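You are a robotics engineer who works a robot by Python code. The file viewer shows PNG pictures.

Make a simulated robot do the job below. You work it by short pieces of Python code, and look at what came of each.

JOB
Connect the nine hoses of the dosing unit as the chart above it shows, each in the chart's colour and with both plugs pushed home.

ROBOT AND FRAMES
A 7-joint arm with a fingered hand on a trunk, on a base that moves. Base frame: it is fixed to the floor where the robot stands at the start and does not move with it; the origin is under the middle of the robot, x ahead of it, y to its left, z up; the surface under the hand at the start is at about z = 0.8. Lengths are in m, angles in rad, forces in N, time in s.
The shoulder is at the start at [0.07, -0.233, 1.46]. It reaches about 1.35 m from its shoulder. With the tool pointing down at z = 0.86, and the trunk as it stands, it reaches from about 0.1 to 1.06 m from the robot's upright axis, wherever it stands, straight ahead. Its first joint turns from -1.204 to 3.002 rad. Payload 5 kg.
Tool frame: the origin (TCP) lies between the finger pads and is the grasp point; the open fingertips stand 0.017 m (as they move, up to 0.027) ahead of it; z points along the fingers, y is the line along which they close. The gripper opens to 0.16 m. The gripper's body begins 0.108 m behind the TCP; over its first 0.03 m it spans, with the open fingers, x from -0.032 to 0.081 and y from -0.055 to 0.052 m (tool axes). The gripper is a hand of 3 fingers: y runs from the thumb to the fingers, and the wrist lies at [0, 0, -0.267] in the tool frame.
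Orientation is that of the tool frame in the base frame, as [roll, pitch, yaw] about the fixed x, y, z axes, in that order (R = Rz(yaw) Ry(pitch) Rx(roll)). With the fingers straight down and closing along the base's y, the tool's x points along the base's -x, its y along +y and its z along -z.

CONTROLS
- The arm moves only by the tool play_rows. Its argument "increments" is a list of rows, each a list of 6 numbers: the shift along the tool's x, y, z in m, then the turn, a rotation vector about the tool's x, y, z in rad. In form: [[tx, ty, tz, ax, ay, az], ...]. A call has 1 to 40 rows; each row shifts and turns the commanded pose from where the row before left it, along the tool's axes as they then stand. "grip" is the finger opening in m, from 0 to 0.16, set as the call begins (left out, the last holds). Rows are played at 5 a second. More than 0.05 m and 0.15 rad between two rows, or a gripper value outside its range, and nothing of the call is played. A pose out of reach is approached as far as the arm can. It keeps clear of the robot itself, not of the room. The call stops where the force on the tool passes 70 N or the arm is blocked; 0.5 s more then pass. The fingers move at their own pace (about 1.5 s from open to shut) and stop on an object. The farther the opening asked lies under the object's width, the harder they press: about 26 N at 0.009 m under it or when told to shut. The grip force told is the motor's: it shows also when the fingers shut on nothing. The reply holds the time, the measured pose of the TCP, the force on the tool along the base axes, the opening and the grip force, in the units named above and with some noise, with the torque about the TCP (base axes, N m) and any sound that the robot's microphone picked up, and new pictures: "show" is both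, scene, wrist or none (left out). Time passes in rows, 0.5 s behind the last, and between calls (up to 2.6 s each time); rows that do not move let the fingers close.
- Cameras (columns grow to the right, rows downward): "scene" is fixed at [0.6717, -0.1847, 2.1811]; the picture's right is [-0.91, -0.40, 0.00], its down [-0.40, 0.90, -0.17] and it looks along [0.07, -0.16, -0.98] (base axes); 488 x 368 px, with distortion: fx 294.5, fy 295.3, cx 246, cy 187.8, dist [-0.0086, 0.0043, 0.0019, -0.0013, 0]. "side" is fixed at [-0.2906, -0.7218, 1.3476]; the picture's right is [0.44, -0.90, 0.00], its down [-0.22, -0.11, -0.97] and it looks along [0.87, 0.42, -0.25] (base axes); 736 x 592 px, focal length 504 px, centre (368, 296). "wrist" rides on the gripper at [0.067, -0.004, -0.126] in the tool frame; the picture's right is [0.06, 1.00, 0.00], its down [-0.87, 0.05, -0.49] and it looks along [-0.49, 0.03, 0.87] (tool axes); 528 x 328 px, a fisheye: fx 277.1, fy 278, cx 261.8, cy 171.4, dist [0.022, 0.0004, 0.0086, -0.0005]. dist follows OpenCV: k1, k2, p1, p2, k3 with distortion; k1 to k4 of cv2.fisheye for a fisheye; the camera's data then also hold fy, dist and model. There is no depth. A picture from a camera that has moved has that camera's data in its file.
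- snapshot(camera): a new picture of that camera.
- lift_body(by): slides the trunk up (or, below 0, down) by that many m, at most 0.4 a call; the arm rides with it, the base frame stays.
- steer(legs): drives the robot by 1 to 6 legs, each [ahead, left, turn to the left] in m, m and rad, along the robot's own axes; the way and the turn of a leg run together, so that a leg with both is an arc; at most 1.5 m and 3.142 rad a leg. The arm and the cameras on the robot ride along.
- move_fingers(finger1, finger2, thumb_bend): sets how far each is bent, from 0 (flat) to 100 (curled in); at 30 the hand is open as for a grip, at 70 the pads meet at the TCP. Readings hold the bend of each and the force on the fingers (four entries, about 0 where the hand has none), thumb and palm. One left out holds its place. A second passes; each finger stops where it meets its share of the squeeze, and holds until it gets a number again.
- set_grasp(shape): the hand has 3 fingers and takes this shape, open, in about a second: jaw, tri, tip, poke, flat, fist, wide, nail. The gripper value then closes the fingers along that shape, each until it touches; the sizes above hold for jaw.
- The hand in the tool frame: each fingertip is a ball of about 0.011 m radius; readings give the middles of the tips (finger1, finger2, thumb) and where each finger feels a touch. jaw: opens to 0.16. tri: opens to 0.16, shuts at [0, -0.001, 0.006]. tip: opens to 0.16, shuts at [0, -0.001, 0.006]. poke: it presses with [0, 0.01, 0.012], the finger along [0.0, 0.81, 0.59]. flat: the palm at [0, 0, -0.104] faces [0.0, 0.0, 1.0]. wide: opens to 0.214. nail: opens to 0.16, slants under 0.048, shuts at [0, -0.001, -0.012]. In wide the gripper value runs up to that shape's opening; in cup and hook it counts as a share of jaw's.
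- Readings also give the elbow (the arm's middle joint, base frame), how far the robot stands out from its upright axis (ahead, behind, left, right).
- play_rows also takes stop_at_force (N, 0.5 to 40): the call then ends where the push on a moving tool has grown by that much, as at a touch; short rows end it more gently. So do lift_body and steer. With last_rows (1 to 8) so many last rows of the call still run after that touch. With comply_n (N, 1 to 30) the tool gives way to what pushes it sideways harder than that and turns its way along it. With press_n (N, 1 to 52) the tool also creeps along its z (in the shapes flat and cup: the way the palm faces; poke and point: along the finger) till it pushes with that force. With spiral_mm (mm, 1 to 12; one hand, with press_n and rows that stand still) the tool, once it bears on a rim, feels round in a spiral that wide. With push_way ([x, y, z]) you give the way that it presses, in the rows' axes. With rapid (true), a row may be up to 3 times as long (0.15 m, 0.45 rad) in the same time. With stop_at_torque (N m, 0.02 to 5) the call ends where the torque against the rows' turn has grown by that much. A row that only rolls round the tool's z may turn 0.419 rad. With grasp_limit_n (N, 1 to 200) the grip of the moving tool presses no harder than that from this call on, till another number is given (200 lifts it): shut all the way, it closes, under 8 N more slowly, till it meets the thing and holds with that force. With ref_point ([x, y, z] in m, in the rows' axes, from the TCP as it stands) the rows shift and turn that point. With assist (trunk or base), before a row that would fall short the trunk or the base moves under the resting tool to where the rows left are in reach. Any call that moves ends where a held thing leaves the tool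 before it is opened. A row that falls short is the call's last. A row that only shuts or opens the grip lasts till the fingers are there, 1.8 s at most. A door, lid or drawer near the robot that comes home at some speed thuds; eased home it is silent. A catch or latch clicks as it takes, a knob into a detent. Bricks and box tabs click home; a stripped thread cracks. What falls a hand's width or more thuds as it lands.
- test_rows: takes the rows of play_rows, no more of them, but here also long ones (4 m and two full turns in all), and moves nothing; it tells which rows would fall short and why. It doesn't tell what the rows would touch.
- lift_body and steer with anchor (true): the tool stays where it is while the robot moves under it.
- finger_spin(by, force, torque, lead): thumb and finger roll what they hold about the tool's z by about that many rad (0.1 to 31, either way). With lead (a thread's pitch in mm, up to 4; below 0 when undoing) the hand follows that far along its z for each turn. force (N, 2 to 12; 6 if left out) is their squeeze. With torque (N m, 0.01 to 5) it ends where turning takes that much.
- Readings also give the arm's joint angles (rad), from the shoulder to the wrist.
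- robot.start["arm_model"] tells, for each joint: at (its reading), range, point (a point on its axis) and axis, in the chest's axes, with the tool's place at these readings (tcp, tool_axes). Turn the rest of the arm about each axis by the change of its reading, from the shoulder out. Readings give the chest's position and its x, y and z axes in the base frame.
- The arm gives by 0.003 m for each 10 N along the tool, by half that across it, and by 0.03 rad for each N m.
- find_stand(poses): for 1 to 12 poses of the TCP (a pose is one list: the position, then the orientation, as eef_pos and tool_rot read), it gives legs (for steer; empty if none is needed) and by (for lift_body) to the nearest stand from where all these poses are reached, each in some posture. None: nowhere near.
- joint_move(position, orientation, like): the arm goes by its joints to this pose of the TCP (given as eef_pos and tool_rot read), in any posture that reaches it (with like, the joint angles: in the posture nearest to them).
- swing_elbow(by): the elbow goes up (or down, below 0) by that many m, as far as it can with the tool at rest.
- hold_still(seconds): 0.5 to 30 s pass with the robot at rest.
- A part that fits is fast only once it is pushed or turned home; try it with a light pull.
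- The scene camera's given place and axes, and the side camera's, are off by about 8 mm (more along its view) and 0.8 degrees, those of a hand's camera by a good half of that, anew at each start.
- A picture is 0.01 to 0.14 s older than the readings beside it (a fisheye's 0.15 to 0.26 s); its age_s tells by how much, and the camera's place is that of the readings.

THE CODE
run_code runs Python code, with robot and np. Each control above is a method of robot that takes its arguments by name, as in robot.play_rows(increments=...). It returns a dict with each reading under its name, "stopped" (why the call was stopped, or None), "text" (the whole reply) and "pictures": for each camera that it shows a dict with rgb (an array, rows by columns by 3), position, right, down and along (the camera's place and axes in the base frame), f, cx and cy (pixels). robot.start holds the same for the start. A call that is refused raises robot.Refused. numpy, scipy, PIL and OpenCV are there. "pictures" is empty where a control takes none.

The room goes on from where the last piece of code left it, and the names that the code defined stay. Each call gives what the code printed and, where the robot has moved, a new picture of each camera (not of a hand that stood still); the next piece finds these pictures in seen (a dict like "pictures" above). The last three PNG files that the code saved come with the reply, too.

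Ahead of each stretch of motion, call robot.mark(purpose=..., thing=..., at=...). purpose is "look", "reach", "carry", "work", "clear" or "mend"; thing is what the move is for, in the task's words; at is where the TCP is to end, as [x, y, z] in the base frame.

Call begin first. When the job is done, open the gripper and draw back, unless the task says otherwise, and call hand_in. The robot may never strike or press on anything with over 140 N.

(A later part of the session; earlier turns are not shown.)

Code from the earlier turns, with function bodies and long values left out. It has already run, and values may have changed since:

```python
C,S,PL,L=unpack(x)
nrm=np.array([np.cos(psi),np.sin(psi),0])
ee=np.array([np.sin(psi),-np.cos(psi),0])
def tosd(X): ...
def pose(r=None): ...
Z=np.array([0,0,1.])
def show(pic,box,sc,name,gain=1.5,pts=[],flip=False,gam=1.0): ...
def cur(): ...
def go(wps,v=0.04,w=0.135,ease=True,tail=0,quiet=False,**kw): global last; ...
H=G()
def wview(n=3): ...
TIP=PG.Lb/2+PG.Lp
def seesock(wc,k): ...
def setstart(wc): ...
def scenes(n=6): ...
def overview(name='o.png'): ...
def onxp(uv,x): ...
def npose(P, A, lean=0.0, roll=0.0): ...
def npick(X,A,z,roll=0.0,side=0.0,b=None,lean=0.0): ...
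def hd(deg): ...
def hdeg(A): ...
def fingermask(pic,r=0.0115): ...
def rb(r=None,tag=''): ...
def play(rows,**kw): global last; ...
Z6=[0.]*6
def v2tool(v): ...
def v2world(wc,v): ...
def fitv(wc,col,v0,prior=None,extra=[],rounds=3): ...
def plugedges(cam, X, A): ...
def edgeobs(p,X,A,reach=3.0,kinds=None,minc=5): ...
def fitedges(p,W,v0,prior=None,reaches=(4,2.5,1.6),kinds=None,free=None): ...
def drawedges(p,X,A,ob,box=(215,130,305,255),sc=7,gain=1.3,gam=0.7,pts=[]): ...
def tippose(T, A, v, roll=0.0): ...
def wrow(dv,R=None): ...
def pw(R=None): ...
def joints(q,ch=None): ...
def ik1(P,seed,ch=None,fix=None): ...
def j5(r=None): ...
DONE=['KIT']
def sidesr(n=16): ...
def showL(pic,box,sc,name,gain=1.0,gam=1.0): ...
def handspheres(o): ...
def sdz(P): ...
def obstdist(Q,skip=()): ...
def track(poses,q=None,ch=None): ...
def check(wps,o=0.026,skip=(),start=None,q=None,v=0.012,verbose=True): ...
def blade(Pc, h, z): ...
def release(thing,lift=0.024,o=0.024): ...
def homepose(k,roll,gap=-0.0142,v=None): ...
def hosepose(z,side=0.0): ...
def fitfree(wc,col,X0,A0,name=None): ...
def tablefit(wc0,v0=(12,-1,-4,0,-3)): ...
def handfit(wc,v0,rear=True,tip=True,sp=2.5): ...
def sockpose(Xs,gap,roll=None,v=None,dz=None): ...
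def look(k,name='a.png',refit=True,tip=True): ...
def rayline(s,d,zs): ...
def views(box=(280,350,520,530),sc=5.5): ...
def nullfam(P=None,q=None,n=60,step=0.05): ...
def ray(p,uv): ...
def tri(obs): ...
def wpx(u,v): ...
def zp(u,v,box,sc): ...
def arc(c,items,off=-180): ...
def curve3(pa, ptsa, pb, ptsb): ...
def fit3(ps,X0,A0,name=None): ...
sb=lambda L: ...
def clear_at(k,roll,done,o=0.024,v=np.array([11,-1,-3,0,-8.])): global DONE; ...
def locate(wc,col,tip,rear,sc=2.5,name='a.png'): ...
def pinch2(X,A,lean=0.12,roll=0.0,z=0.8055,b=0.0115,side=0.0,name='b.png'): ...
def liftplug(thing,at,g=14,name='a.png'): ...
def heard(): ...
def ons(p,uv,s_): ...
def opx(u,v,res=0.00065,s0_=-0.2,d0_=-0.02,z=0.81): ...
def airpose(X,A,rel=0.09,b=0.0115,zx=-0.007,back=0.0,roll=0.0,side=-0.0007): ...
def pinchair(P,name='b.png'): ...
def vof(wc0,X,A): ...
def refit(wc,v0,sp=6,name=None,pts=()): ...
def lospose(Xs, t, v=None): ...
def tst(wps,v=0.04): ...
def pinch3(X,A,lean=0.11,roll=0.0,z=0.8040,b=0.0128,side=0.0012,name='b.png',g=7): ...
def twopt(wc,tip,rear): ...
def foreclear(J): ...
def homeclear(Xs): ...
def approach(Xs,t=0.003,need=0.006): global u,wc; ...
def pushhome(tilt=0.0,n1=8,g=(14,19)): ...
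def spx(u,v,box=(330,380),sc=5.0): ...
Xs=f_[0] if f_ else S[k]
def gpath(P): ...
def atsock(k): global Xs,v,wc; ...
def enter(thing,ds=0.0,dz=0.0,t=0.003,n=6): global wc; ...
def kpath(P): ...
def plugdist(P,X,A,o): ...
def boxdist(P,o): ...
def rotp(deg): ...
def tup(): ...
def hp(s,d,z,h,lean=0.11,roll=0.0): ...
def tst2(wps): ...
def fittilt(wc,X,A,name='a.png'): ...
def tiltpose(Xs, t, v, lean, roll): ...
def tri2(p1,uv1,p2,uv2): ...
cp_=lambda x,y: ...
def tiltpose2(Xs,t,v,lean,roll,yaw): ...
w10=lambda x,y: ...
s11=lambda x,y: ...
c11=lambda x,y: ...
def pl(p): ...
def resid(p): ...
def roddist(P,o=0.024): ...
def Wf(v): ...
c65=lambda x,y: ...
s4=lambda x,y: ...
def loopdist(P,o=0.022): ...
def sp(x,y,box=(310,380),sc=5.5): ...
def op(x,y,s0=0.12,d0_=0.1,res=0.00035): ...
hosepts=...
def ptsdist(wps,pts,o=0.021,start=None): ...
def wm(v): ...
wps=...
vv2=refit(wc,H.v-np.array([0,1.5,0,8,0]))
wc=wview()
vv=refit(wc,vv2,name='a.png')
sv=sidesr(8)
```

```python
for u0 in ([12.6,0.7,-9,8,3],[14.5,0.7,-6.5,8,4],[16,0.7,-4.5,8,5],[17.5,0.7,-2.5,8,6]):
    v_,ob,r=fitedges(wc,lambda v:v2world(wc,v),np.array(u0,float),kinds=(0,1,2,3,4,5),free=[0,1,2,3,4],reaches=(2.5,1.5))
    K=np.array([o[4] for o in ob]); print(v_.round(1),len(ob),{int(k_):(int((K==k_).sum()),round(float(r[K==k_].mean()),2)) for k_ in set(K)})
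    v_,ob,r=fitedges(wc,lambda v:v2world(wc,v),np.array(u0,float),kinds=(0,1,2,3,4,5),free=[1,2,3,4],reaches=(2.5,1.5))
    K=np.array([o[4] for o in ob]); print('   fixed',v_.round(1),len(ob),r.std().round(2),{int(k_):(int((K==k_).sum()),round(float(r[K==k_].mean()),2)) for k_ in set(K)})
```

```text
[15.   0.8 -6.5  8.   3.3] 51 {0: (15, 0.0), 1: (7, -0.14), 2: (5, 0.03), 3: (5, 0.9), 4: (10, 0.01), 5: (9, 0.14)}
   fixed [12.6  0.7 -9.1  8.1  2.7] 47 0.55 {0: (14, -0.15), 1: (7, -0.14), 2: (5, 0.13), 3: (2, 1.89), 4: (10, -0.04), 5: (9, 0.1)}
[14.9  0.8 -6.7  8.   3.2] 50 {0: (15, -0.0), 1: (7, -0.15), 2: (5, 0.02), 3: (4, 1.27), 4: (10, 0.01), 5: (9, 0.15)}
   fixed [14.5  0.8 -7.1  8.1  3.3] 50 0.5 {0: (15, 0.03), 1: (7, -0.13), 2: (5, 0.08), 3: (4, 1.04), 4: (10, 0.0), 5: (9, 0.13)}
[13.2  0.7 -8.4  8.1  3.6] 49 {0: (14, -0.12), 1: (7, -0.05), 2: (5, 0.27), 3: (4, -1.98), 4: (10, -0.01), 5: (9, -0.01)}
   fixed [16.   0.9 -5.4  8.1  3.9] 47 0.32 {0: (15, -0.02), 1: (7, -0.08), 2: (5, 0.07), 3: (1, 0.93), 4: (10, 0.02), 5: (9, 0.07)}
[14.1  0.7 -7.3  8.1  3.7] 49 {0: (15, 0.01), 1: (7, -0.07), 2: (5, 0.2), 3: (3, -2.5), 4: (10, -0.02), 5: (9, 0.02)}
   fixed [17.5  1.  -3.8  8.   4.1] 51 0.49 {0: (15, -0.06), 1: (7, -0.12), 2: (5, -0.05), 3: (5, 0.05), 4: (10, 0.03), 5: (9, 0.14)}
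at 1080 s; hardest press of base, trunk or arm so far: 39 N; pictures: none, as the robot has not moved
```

```python
H.v=np.array([15.8,0.9,-5.6,8.0,3.9]); k='W3'; H.roll=0.15
for ln in (0.0,0.03,0.06):
    P,u=tiltpose2(S[k]+nrm*0.0142,0.0,H.v,ln,0.15,5.5); print(ln,tosd(P[0]).round(4),boxdist(P,0.01),round(foreclear(track([P])[0][1]),3))
P,u=tiltpose2(S[k]-nrm*0.02-Z*0.001,0.0,H.v,0.06,0.15,5.5); Xp=P[0]+P[1]@v2tool(H.v)[0]; Ap=P[1]@v2tool(H.v)[1]; print('dir',np.degrees([Ap@ee,Ap[2]]).round(1))
robot.mark(purpose='carry',thing='blue hose plug to WATER 3',at=[float(v) for v in P[0]])
go([P],v=0.012,w=0.05,tail=4,grip=0.0,grasp_limit_n=13)
atsock(k)
```

```text
0.0 [0.3194 0.0284 1.164 ] {'water': (-8, 'frontf'), 'table': (np.float64(360.6), 'thumb')} 0.216
0.03 [0.3192 0.0281 1.1627] {'water': (-6, 'frontf'), 'table': (np.float64(359.2), 'thumb')} 0.216
0.06 [0.319  0.0279 1.1615] {'water': (-5, 'frontf'), 'table': (np.float64(357.8), 'thumb')} 0.216
dir [-1.4  7.6]
 t 1082.3 tcp [0.3178 0.0612 1.1598] F(s,in,z) [-0.5  0.  -0.2] ff [0.0, 4.8, 9.0] open 0.0002 tips [[15.0, 4.0, -10.6], [-15.7, 15.0, -11.7], [-0.5, -16.5, -12.3]]
  > touch: [-, [-0.0179, 0.0076, -0.0068], [-0.0043, -0.0081, -0.0044]]
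  > hardest press of base, trunk or arm so far: 39 N
  > stops so far: 1
ring (array([-1. ,  0. ,  1.4]), array([11.95, 39.  ,  0.04]))
refit [15.8  0.7 -5.1  9.   4.9] score 32.7 {0: (15, 0.21), 1: (7, -0.09), 2: (5, 0.57), 3: (8, 0.46), 4: (10, -0.3), 5: (9, 0.08)}
home clear 0.217 elbow [0.225, -0.5633, 1.5601] q [1.66, 1.257, -1.745, 1.508, -1.346, 0.112, 0.731]
at 1082 s; hardest press of base, trunk or arm so far: 39 N; pictures: scene, wrist, side, a.png
```

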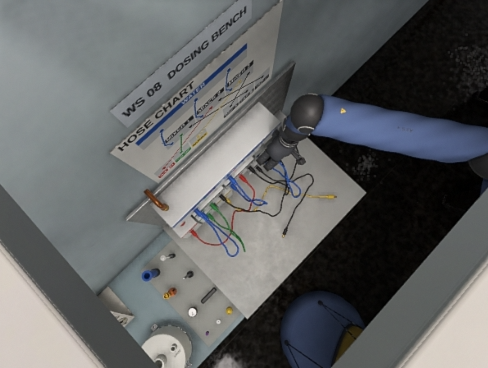

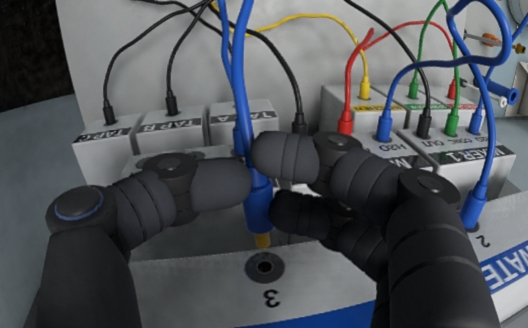

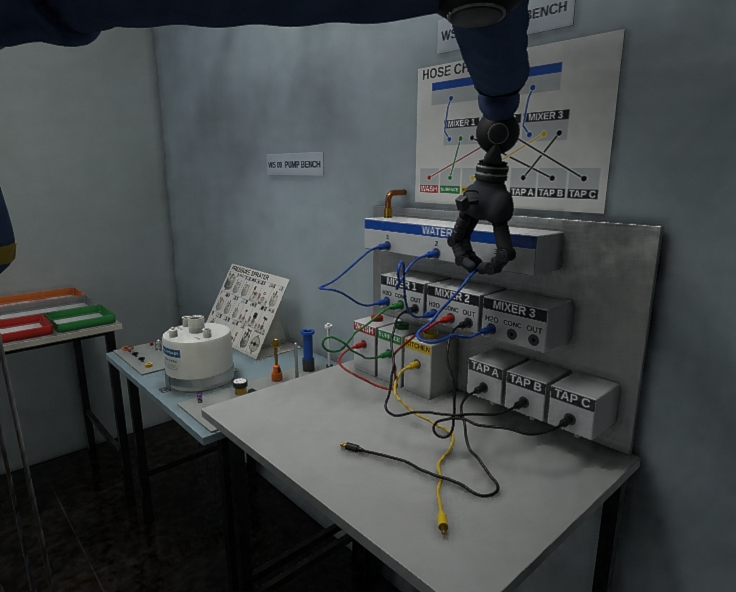

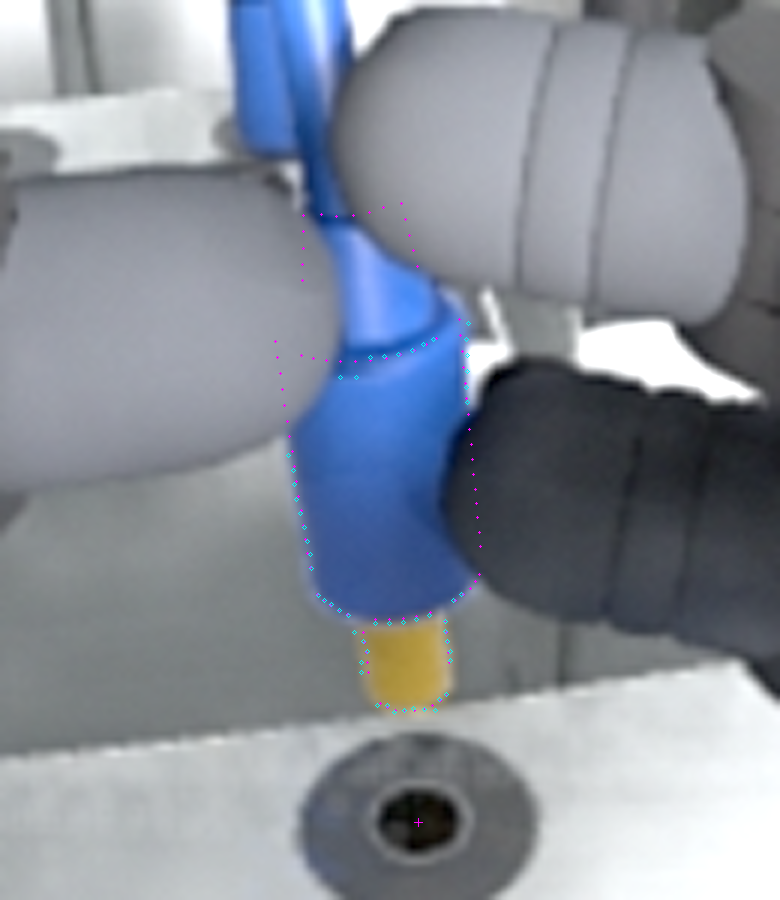

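```python
H.v=np.array([15.8,0.85,-5.5,8.3,4.2])
setstart(wc); P,u=tiltpose2(Xs,0.003,H.v,0.055,0.15,5.0); go([P],v=0.010,w=0.06,tail=3)
wc=wview(); show(wc,(195,140,325,290),6,'a.png',1.6,gam=0.7,pts=[Xs]); Xp,Ap=v2world(wc,H.v); print('tip-ring',((tosd(Xp+Ap*TIP)-tosd(Xs))*1000).round(1),'dir',np.degrees([Ap@ee,Ap[2]]).round(1))
```

```text
t 1083.6 tcp [0.3212 0.0443 1.1638] F(s,in,z) [-0.2 -0.1 -0.5] ff [0.0, 4.8, 8.9] open 0.0002 tips [[15.0, 4.0, -10.6], [-15.7, 15.0, -11.7], [-0.5, -16.5, -12.3]]
  > touch: [-, [-0.018, 0.0072, -0.0058], [-0.0045, -0.0086, -0.0051]]
  > hardest press of base, trunk or arm so far: 39 N
  > stops so far: 1
tip-ring [-0.   4.1  1.4] dir [-2.4  7.8]
at 1084 s; hardest press of base, trunk or arm so far: 39 N; pictures: scene, wrist, side, a.png
```

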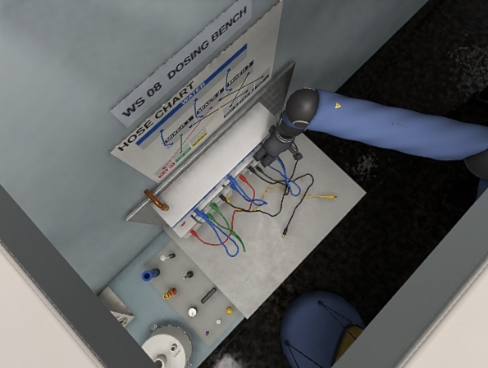

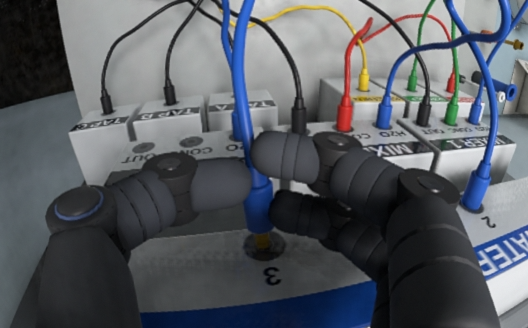

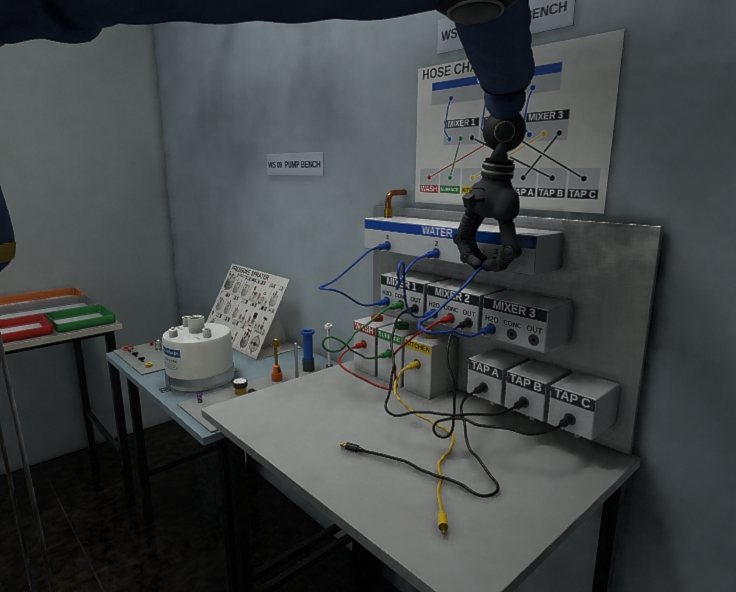

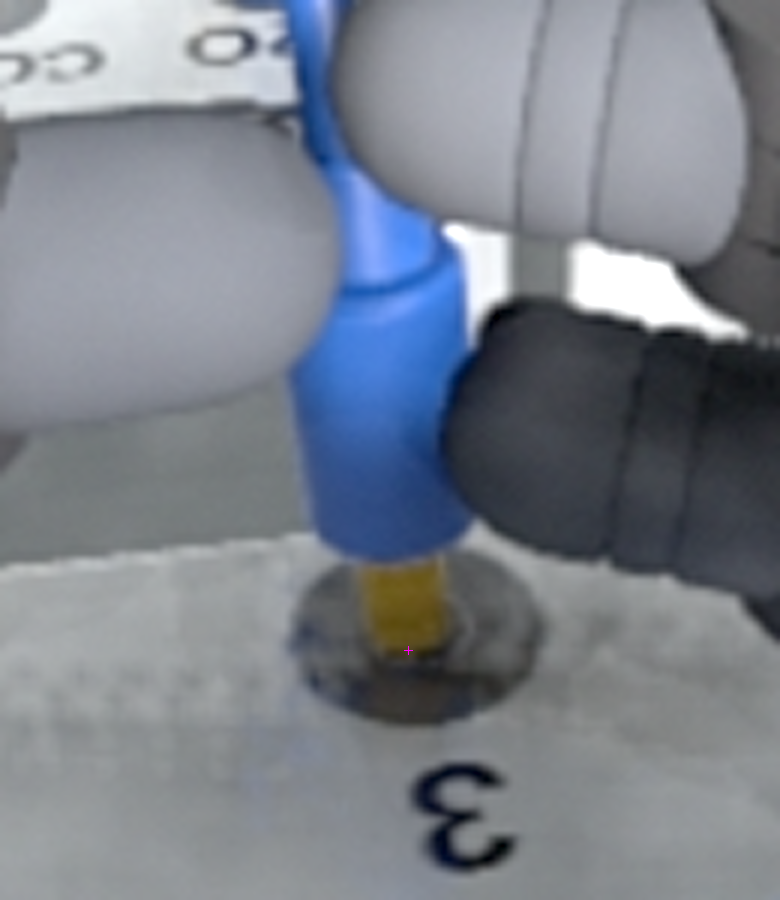

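```python
enter('blue hose plug into WATER 3',ds=-0.001,dz=0.0009,t=0.003,n=7)
show(wc,(195,140,325,290),6,'a.png',1.6,gam=0.7); print(tosd(pose()[0]).round(4))
```

```text
t 1085.7 tcp [0.3183 0.0393 1.1637] F(s,in,z) [ 0.  -1.3 -0.7] ff [0.0, 6.2, 12.5] open 0.0002 tips [[15.0, 4.0, -10.6], [-15.7, 15.0, -11.7], [-0.5, -16.5, -12.3]]
  > touch: [-, [-0.0186, 0.0066, -0.0057], [-0.0048, -0.0093, -0.0039]]
  > hardest press of base, trunk or arm so far: 39 N
  > stops so far: 1
home clear 0.217 j5 [0.362 0.068 1.52 ]
[0.3183 0.0393 1.1637]
at 1086 s; hardest press of base, trunk or arm so far: 39 N; pictures: scene, wrist, side, a.png
```

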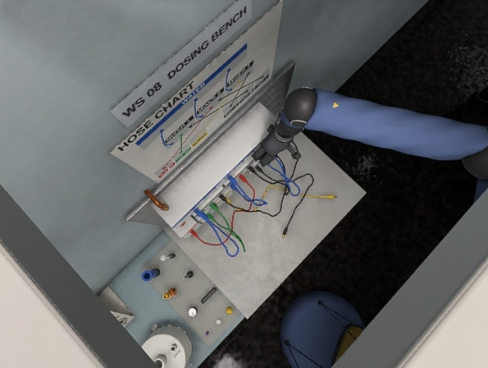

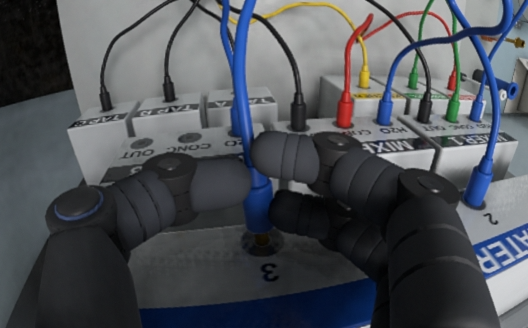

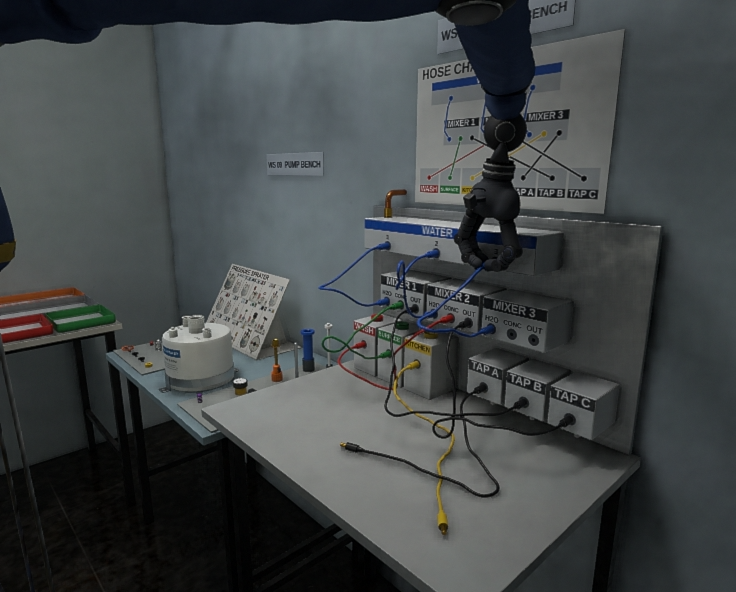

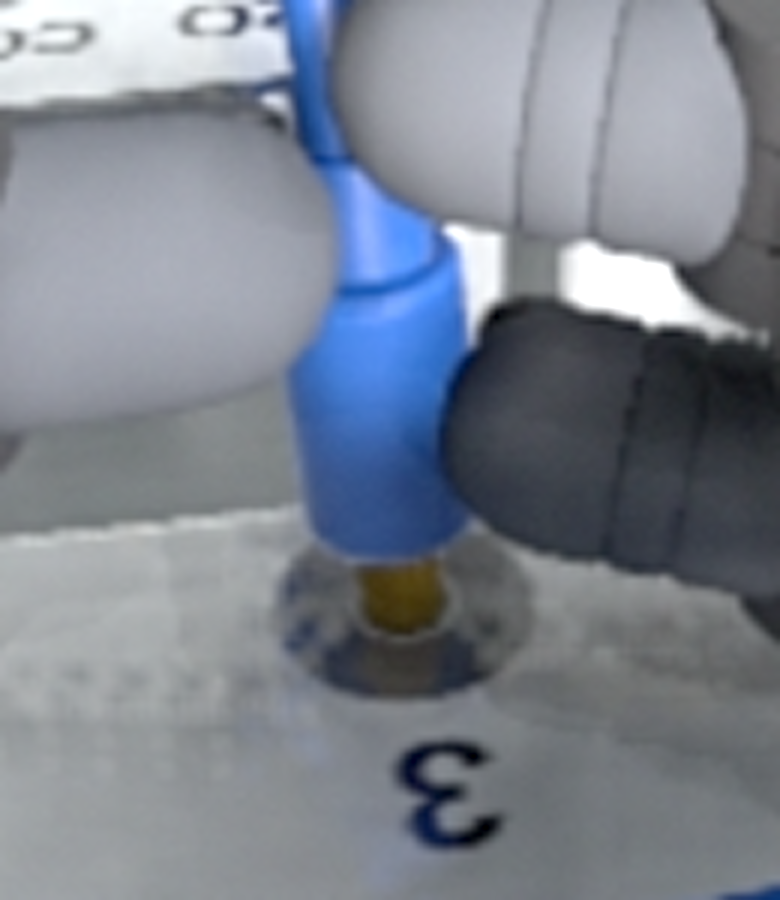

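```python
rw=np.array(wrow(Z*0.00065)); rw[5]=-0.013
play([rw]*4+[Z6]*5,press_n=10,push_way=pw(),grip=0.0,grasp_limit_n=14)
print(heard()); w=wview(); show(w,(195,140,325,290),6,'a.png',1.6,gam=0.7); print(boxdist(pose(),0.01))
```

```text
t 1087.7 tcp [0.3194 0.0355 1.1665] F(s,in,z) [ 1.3 -5.1 -1.5] ff [0.3, 6.6, 17.8] open 0.0002 tips [[15.0, 4.0, -10.6], [-15.3, 14.3, -12.1], [-0.5, -16.5, -12.3]]
  > touch: [-, [-0.0194, 0.0064, -0.0047], [-0.0055, -0.0091, -0.0059]]
  > hardest press of base, trunk or arm so far: 39 N
  > stops so far: 1
[]
{'water': (5, 'frontf'), 'table': (np.float64(363.1), 'thumb')}
at 1088 s; hardest press of base, trunk or arm so far: 39 N; pictures: scene, wrist, side, a.png
```

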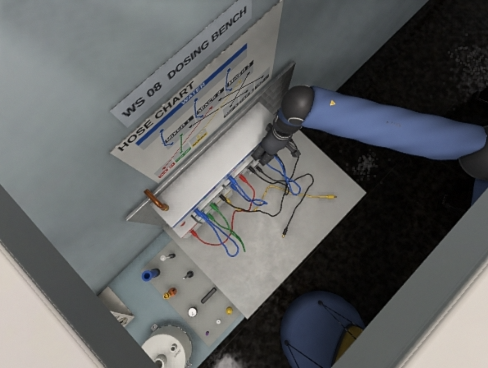

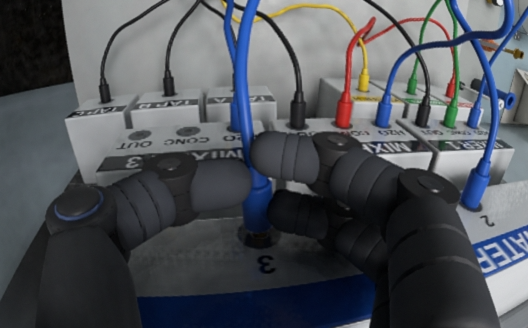

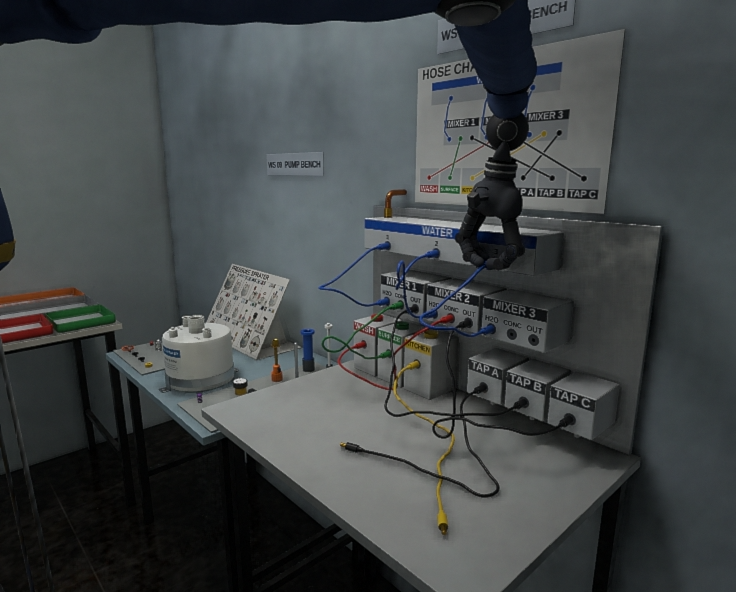

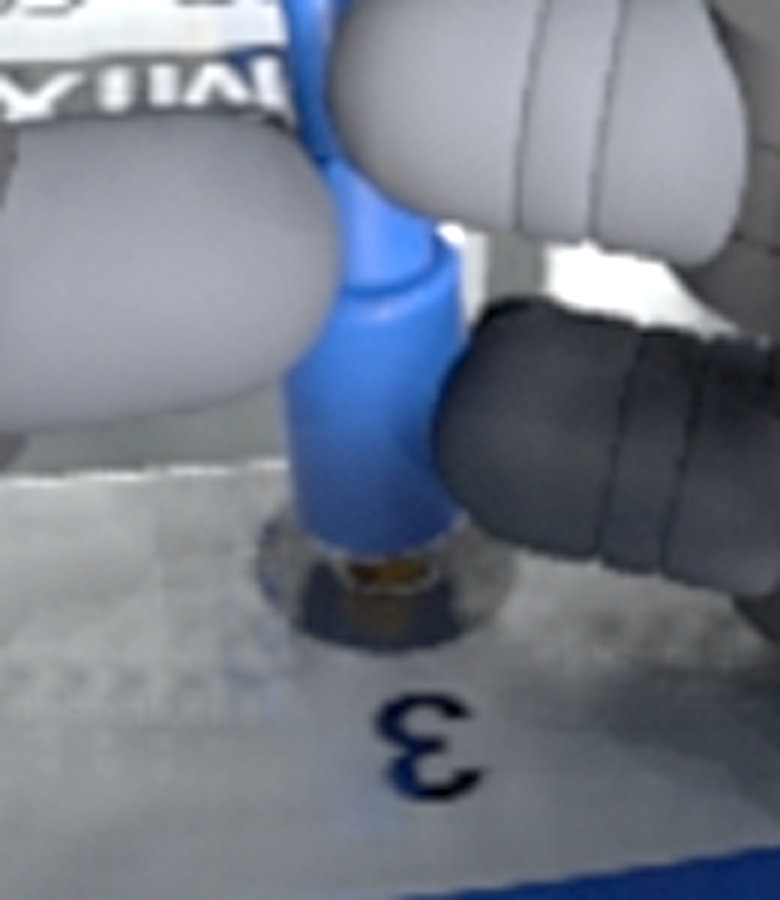

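```python
play([Z6]*12,press_n=19,push_way=pw(),grip=0.0,grasp_limit_n=19)
print(heard()); w=wview(); show(w,(195,140,325,290),6,'a.png',1.6,gam=0.7); print(boxdist(pose(),0.01))
```

```text
t 1090.3 tcp [0.3198 0.0336 1.1649] F(s,in,z) [  0.3 -16.8  -0.2] ff [1.2, 9.6, 23.1] open 0.0002 tips [[15.0, 4.0, -10.6], [-15.0, 14.2, -11.1], [-0.5, -16.5, -12.3]]
  > touch: [[0.0069, -0.0004, -0.0073], [-0.0185, 0.0071, -0.0041], [-0.0043, -0.0088, -0.0065]]
  > hardest press of base, trunk or arm so far: 39 N
  > stops so far: 1
[]
{'water': (3, 'frontf'), 'table': (np.float64(361.5), 'thumb')}
at 1090 s; hardest press of base, trunk or arm so far: 39 N; pictures: scene, wrist, side, a.png
```

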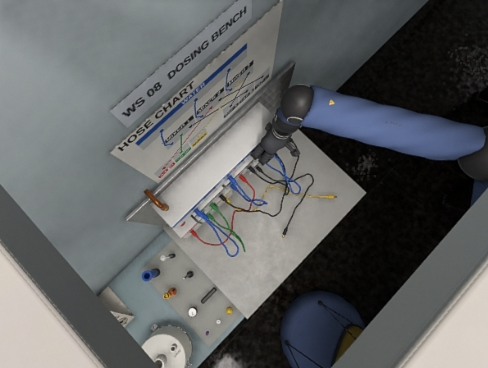

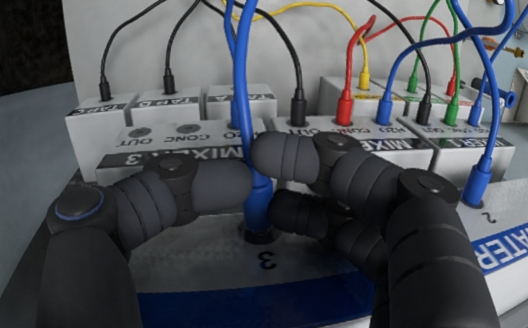

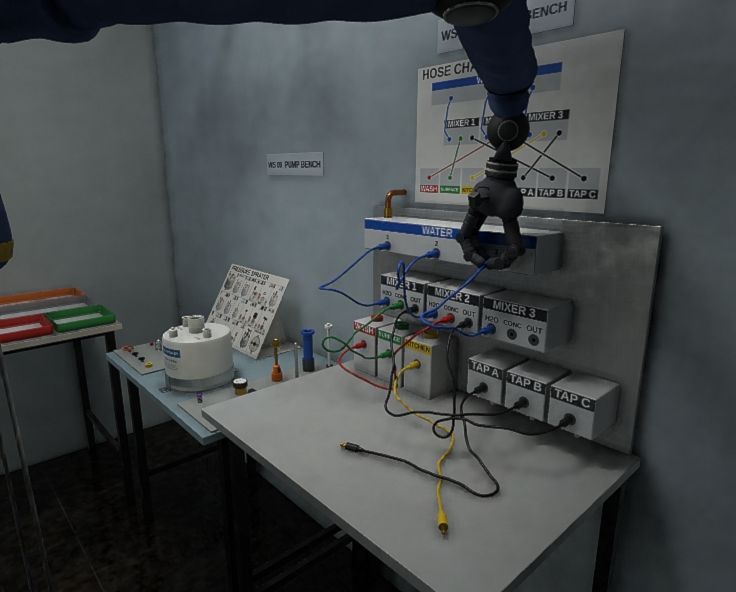

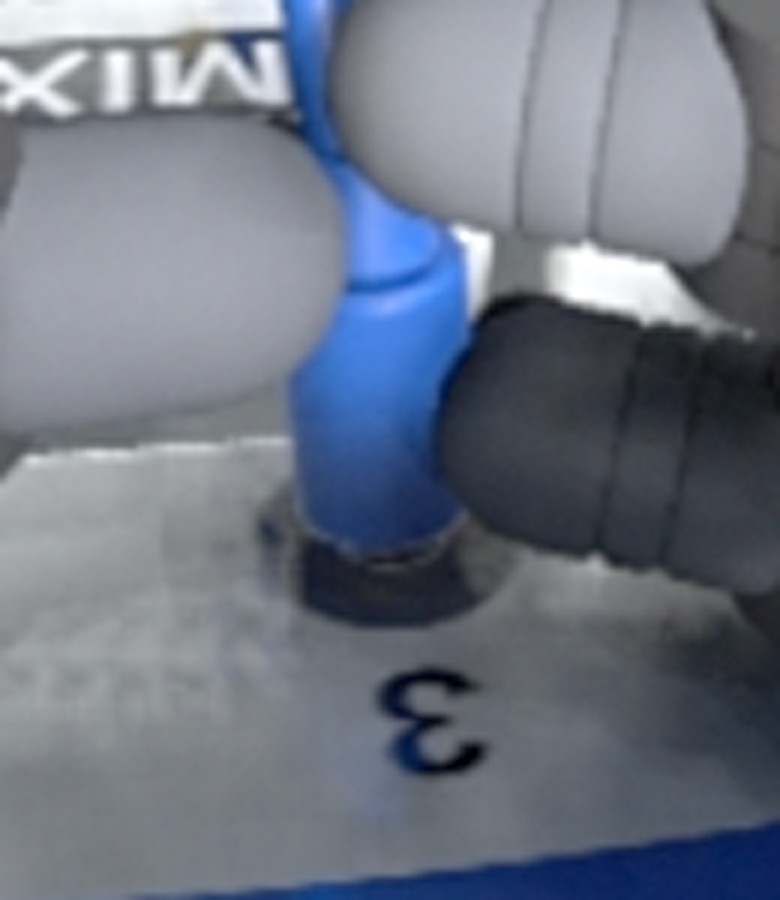

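```python
play([Z6]*11,press_n=27,push_way=pw(),grip=0.0,grasp_limit_n=25)
print(heard()); w=wview(); show(w,(195,140,325,290),6,'a.png',1.6,gam=0.7); print(boxdist(pose(),0.01))
```

```text
t 1092.7 tcp [0.3194 0.0288 1.1666] F(s,in,z) [  0.  -22.5   1.4] ff [3.3, 12.1, 30.2] open 0.0002 tips [[15.0, 4.0, -10.6], [-15.0, 14.2, -11.1], [0.2, -15.5, -12.0]]
  > touch: [[0.0077, -0.0003, -0.0071], [-0.0185, 0.0077, -0.0058], [-0.0043, -0.008, -0.0068]]
  > heard: snap
  > hardest press of base, trunk or arm so far: 39 N
  > stops so far: 1
['heard: snap']
{'water': (-2, 'frontf'), 'table': (np.float64(363.2), 'thumb')}
at 1093 s; hardest press of base, trunk or arm so far: 39 N; pictures: scene, wrist, side, a.png
```

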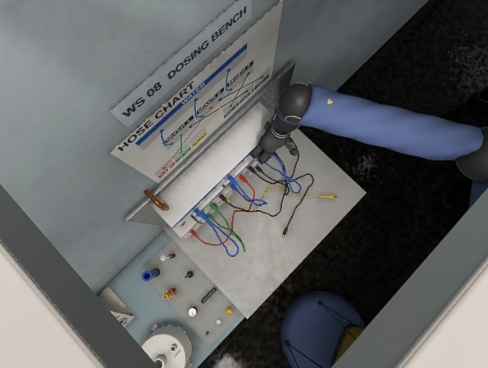

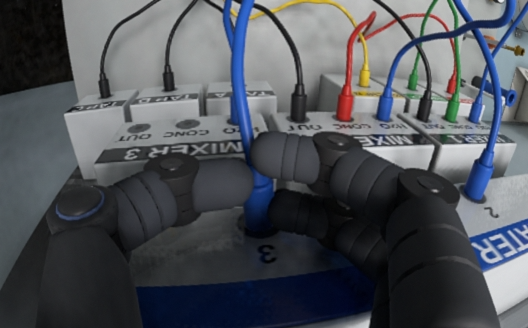

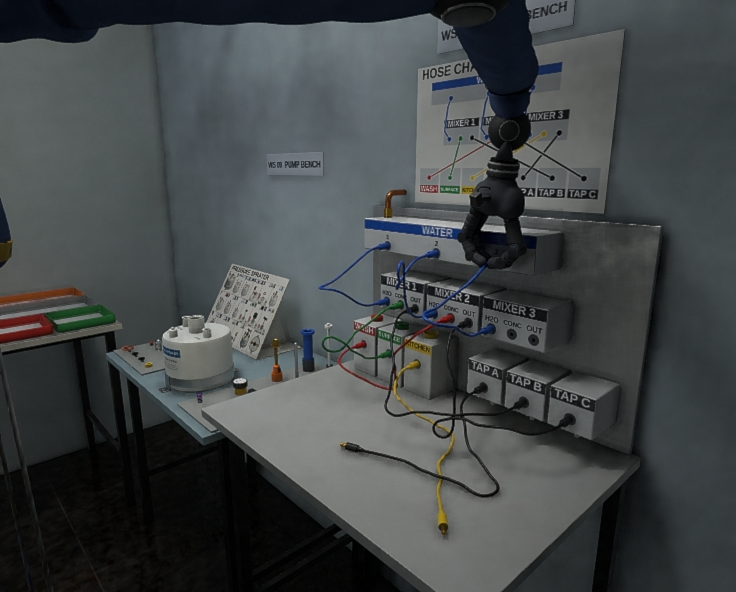

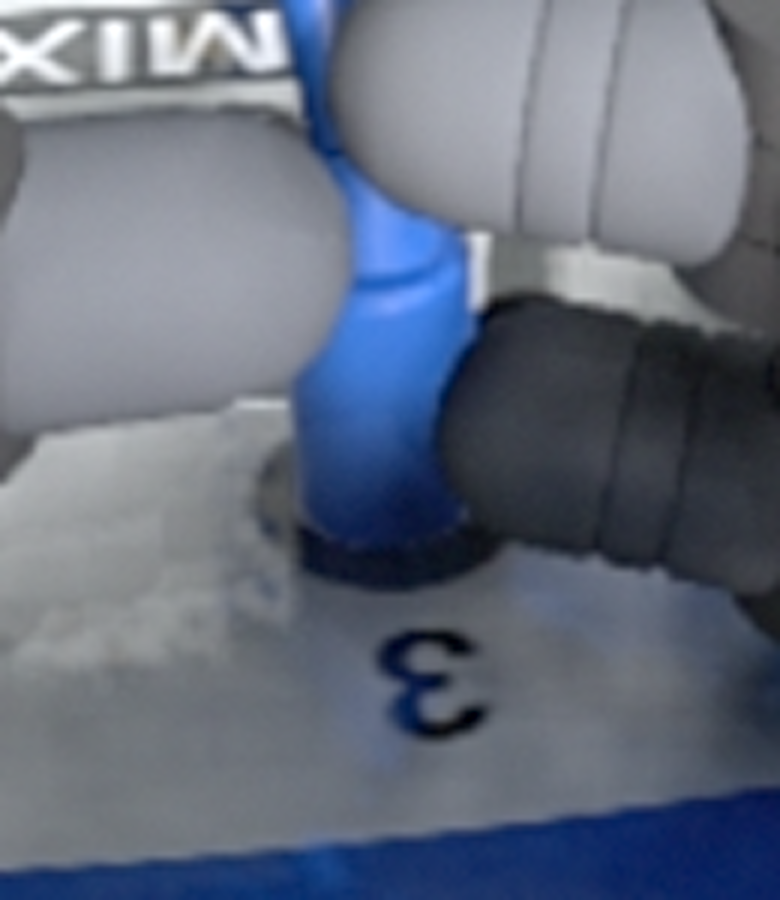

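```python
release('blue hose plug in WATER 3',lift=0.026,o=0.021); DONE.append('W3')
wc=views(box=(330,220,630,560),sc=3.4)
```

```text
t 1094.8 tcp [0.3233 0.0274 1.1931] F(s,in,z) [-0.1 -0.3 -0.1] ff [0.0, 0.1, 0.0] open 0.0223 tips [[15.3, 21.2, -12.2], [-15.4, 23.2, -10.6], [-0.5, -23.2, -12.7]]
  > hardest press of base, trunk or arm so far: 39 N
  > stops so far: 1
at 1095 s; hardest press of base, trunk or arm so far: 39 N; pictures: scene, wrist, side, a.png, b.png, c.png
```

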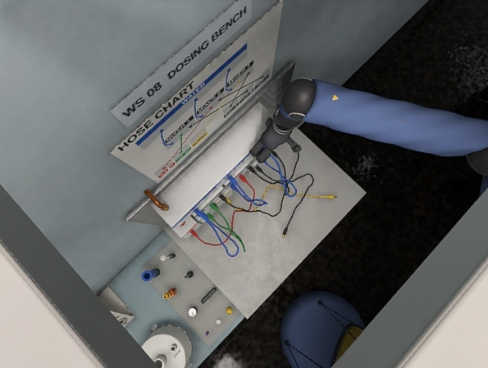

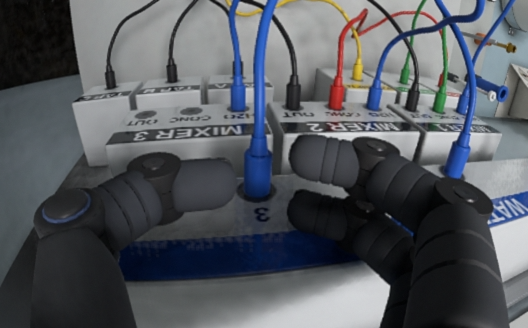

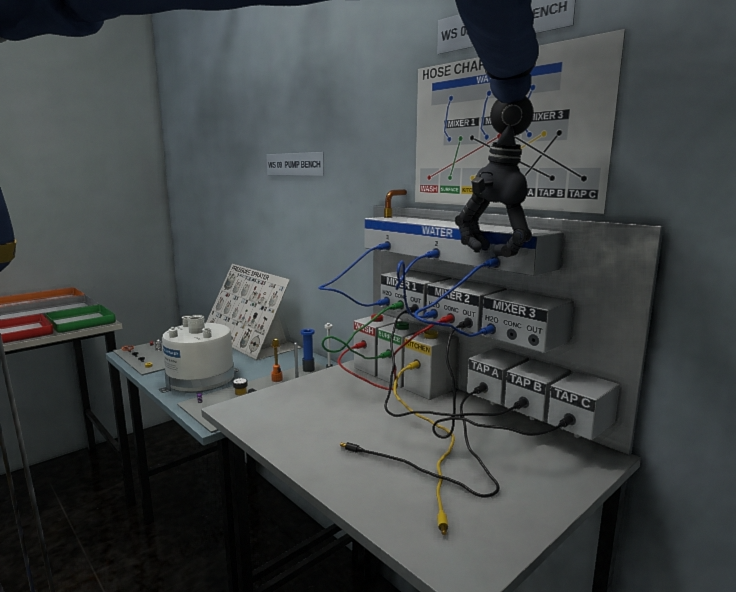

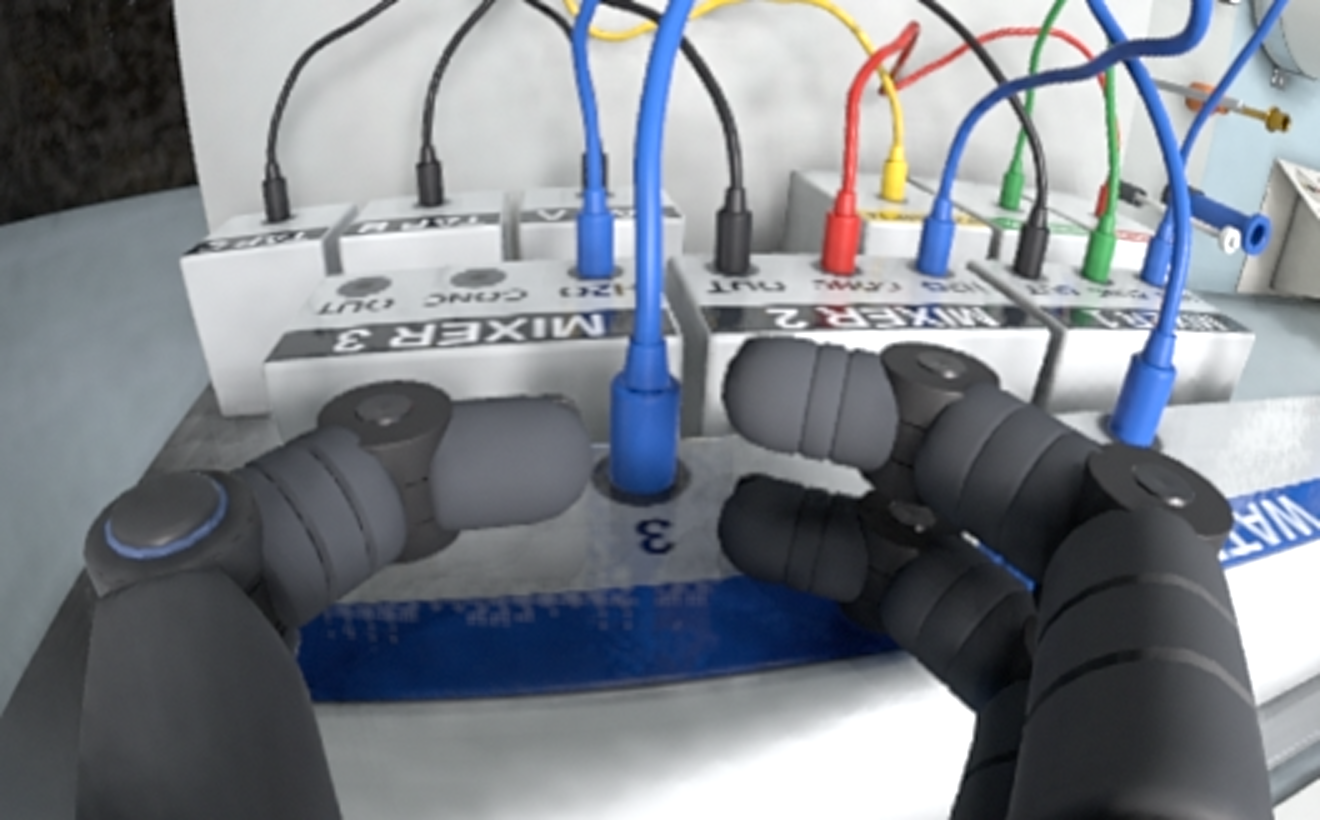

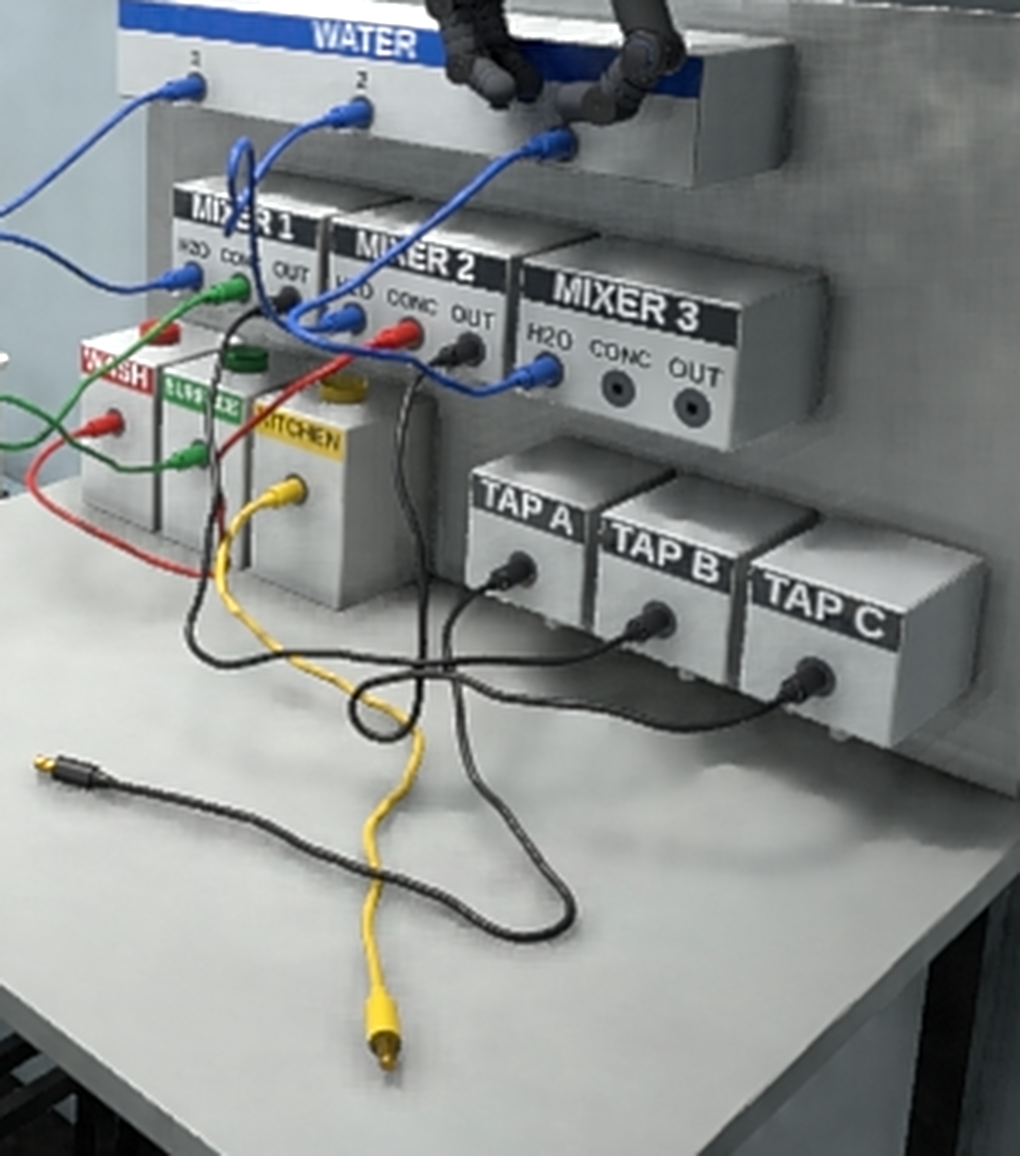

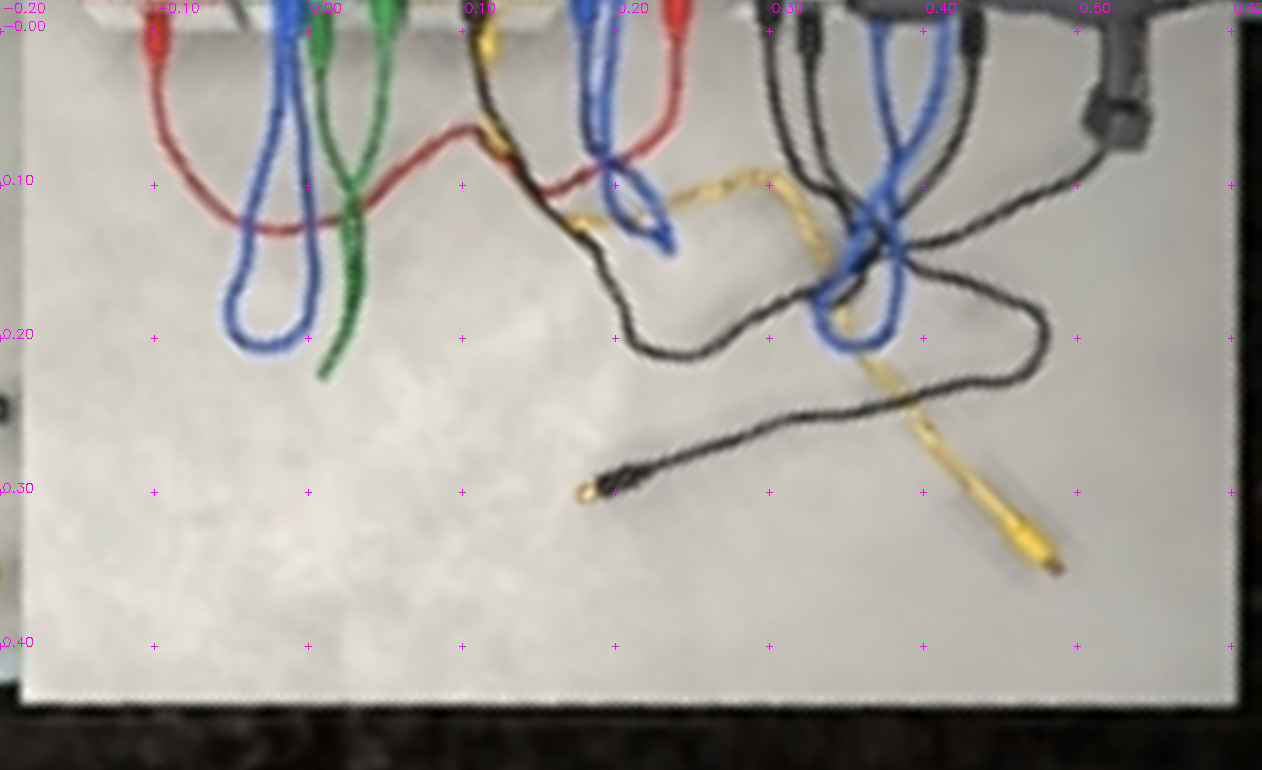

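```python
D0=list(DONE); DONE.append('M3O')
for vz in (-5,-3):
  v0=np.array([12.5,0.3,vz,1.5,-4])
  for r_ in (-0.1,-0.05,0,0.05,0.1,0.15,0.2,0.27):
    Ph=sockpose(S['M3C'],-0.0142,roll=r_,v=v0); b=boxdist(Ph,0.008); b2=boxdist(Ph,0.018); print(vz,r_,{k_:b[k_] for k_ in b if k_ in('M3H','M3O','W3')},{k_:b2[k_] for k_ in b2 if k_ in('M3H','M3O','W3')})
DONE[:]=D0
```

```text
-5 -0.1 {'M3H': (-8, 'frontf'), 'W3': (-11, 'palm-135'), 'M3O': (-3, 'thumb')} {'M3H': (-11, 'frontf'), 'W3': (-11, 'palm-135'), 'M3O': (-6, 'thumb')}
-5 -0.05 {'M3H': (-6, 'frontf'), 'W3': (-8, 'palm-135'), 'M3O': (-5, 'thumb')} {'M3H': (-9, 'frontf'), 'W3': (-8, 'palm-135'), 'M3O': (-8, 'thumb')}
-5 0 {'M3H': (-4, 'frontf'), 'W3': (-4, 'palm-135'), 'M3O': (-7, 'thumb')} {'M3H': (-6, 'frontf'), 'W3': (-4, 'palm-135'), 'M3O': (-10, 'thumb')}
-5 0.05 {'M3H': (-2, 'frontf'), 'W3': (1, 'palm-135'), 'M3O': (-9, 'thumb')} {'M3H': (-4, 'frontf'), 'W3': (1, 'palm-135'), 'M3O': (-12, 'thumb')}
-5 0.1 {'M3H': (0, 'frontf'), 'W3': (7, 'palm-135'), 'M3O': (-10, 'thumb')} {'M3H': (-2, 'frontf'), 'W3': (7, 'palm-135'), 'M3O': (-12, 'thumb')}
-5 0.15 {'M3H': (2, 'frontf'), 'W3': (13, 'palm-135'), 'M3O': (-11, 'thumb')} {'M3H': (1, 'frontf'), 'W3': (13, 'palm-135'), 'M3O': (-12, 'thumb')}
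-5 0.2 {'M3H': (4, 'frontf'), 'M3O': (-12, 'thumb')} {'M3H': (3, 'frontf'), 'M3O': (-12, 'thumb')}
-5 0.27 {'M3H': (7, 'frontf'), 'M3O': (-13, 'thumb')} {'M3H': (6, 'frontf'), 'M3O': (-12, 'thumb')}
-3 -0.1 {'M3H': (-7, 'frontf'), 'W3': (-13, 'palm-135'), 'M3O': (-2, 'thumb')} {'M3H': (-9, 'frontf'), 'W3': (-13, 'palm-135'), 'M3O': (-4, 'thumb')}
-3 -0.05 {'M3H': (-4, 'frontf'), 'W3': (-9, 'palm-135'), 'M3O': (-4, 'thumb')} {'M3H': (-7, 'frontf'), 'W3': (-9, 'palm-135'), 'M3O': (-6, 'thumb')}
-3 0 {'M3H': (-2, 'frontf'), 'W3': (-5, 'palm-135'), 'M3O': (-6, 'thumb')} {'M3H': (-5, 'frontf'), 'W3': (-5, 'palm-135'), 'M3O': (-8, 'thumb')}
-3 0.05 {'M3H': (0, 'frontf'), 'W3': (1, 'palm-135'), 'M3O': (-8, 'thumb')} {'M3H': (-2, 'frontf'), 'W3': (1, 'palm-135'), 'M3O': (-11, 'thumb')}
-3 0.1 {'M3H': (2, 'frontf'), 'W3': (6, 'palm-135'), 'M3O': (-9, 'thumb')} {'M3H': (0, 'frontf'), 'W3': (6, 'palm-135'), 'M3O': (-12, 'thumb')}
-3 0.15 {'M3H': (4, 'frontf'), 'W3': (12, 'palm-135'), 'M3O': (-11, 'thumb')} {'M3H': (3, 'frontf'), 'W3': (12, 'palm-135'), 'M3O': (-12, 'thumb')}
-3 0.2 {'M3H': (6, 'frontf'), 'M3O': (-12, 'thumb')} {'M3H': (5, 'frontf'), 'M3O': (-12, 'thumb')}
-3 0.27 {'M3H': (9, 'frontf'), 'M3O': (-12, 'thumb')} {'M3H': (8, 'frontf'), 'M3O': (-12, 'thumb')}
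at 1095 s; hardest press of base, trunk or arm so far: 39 N; pictures: none, as the robot has not moved
```

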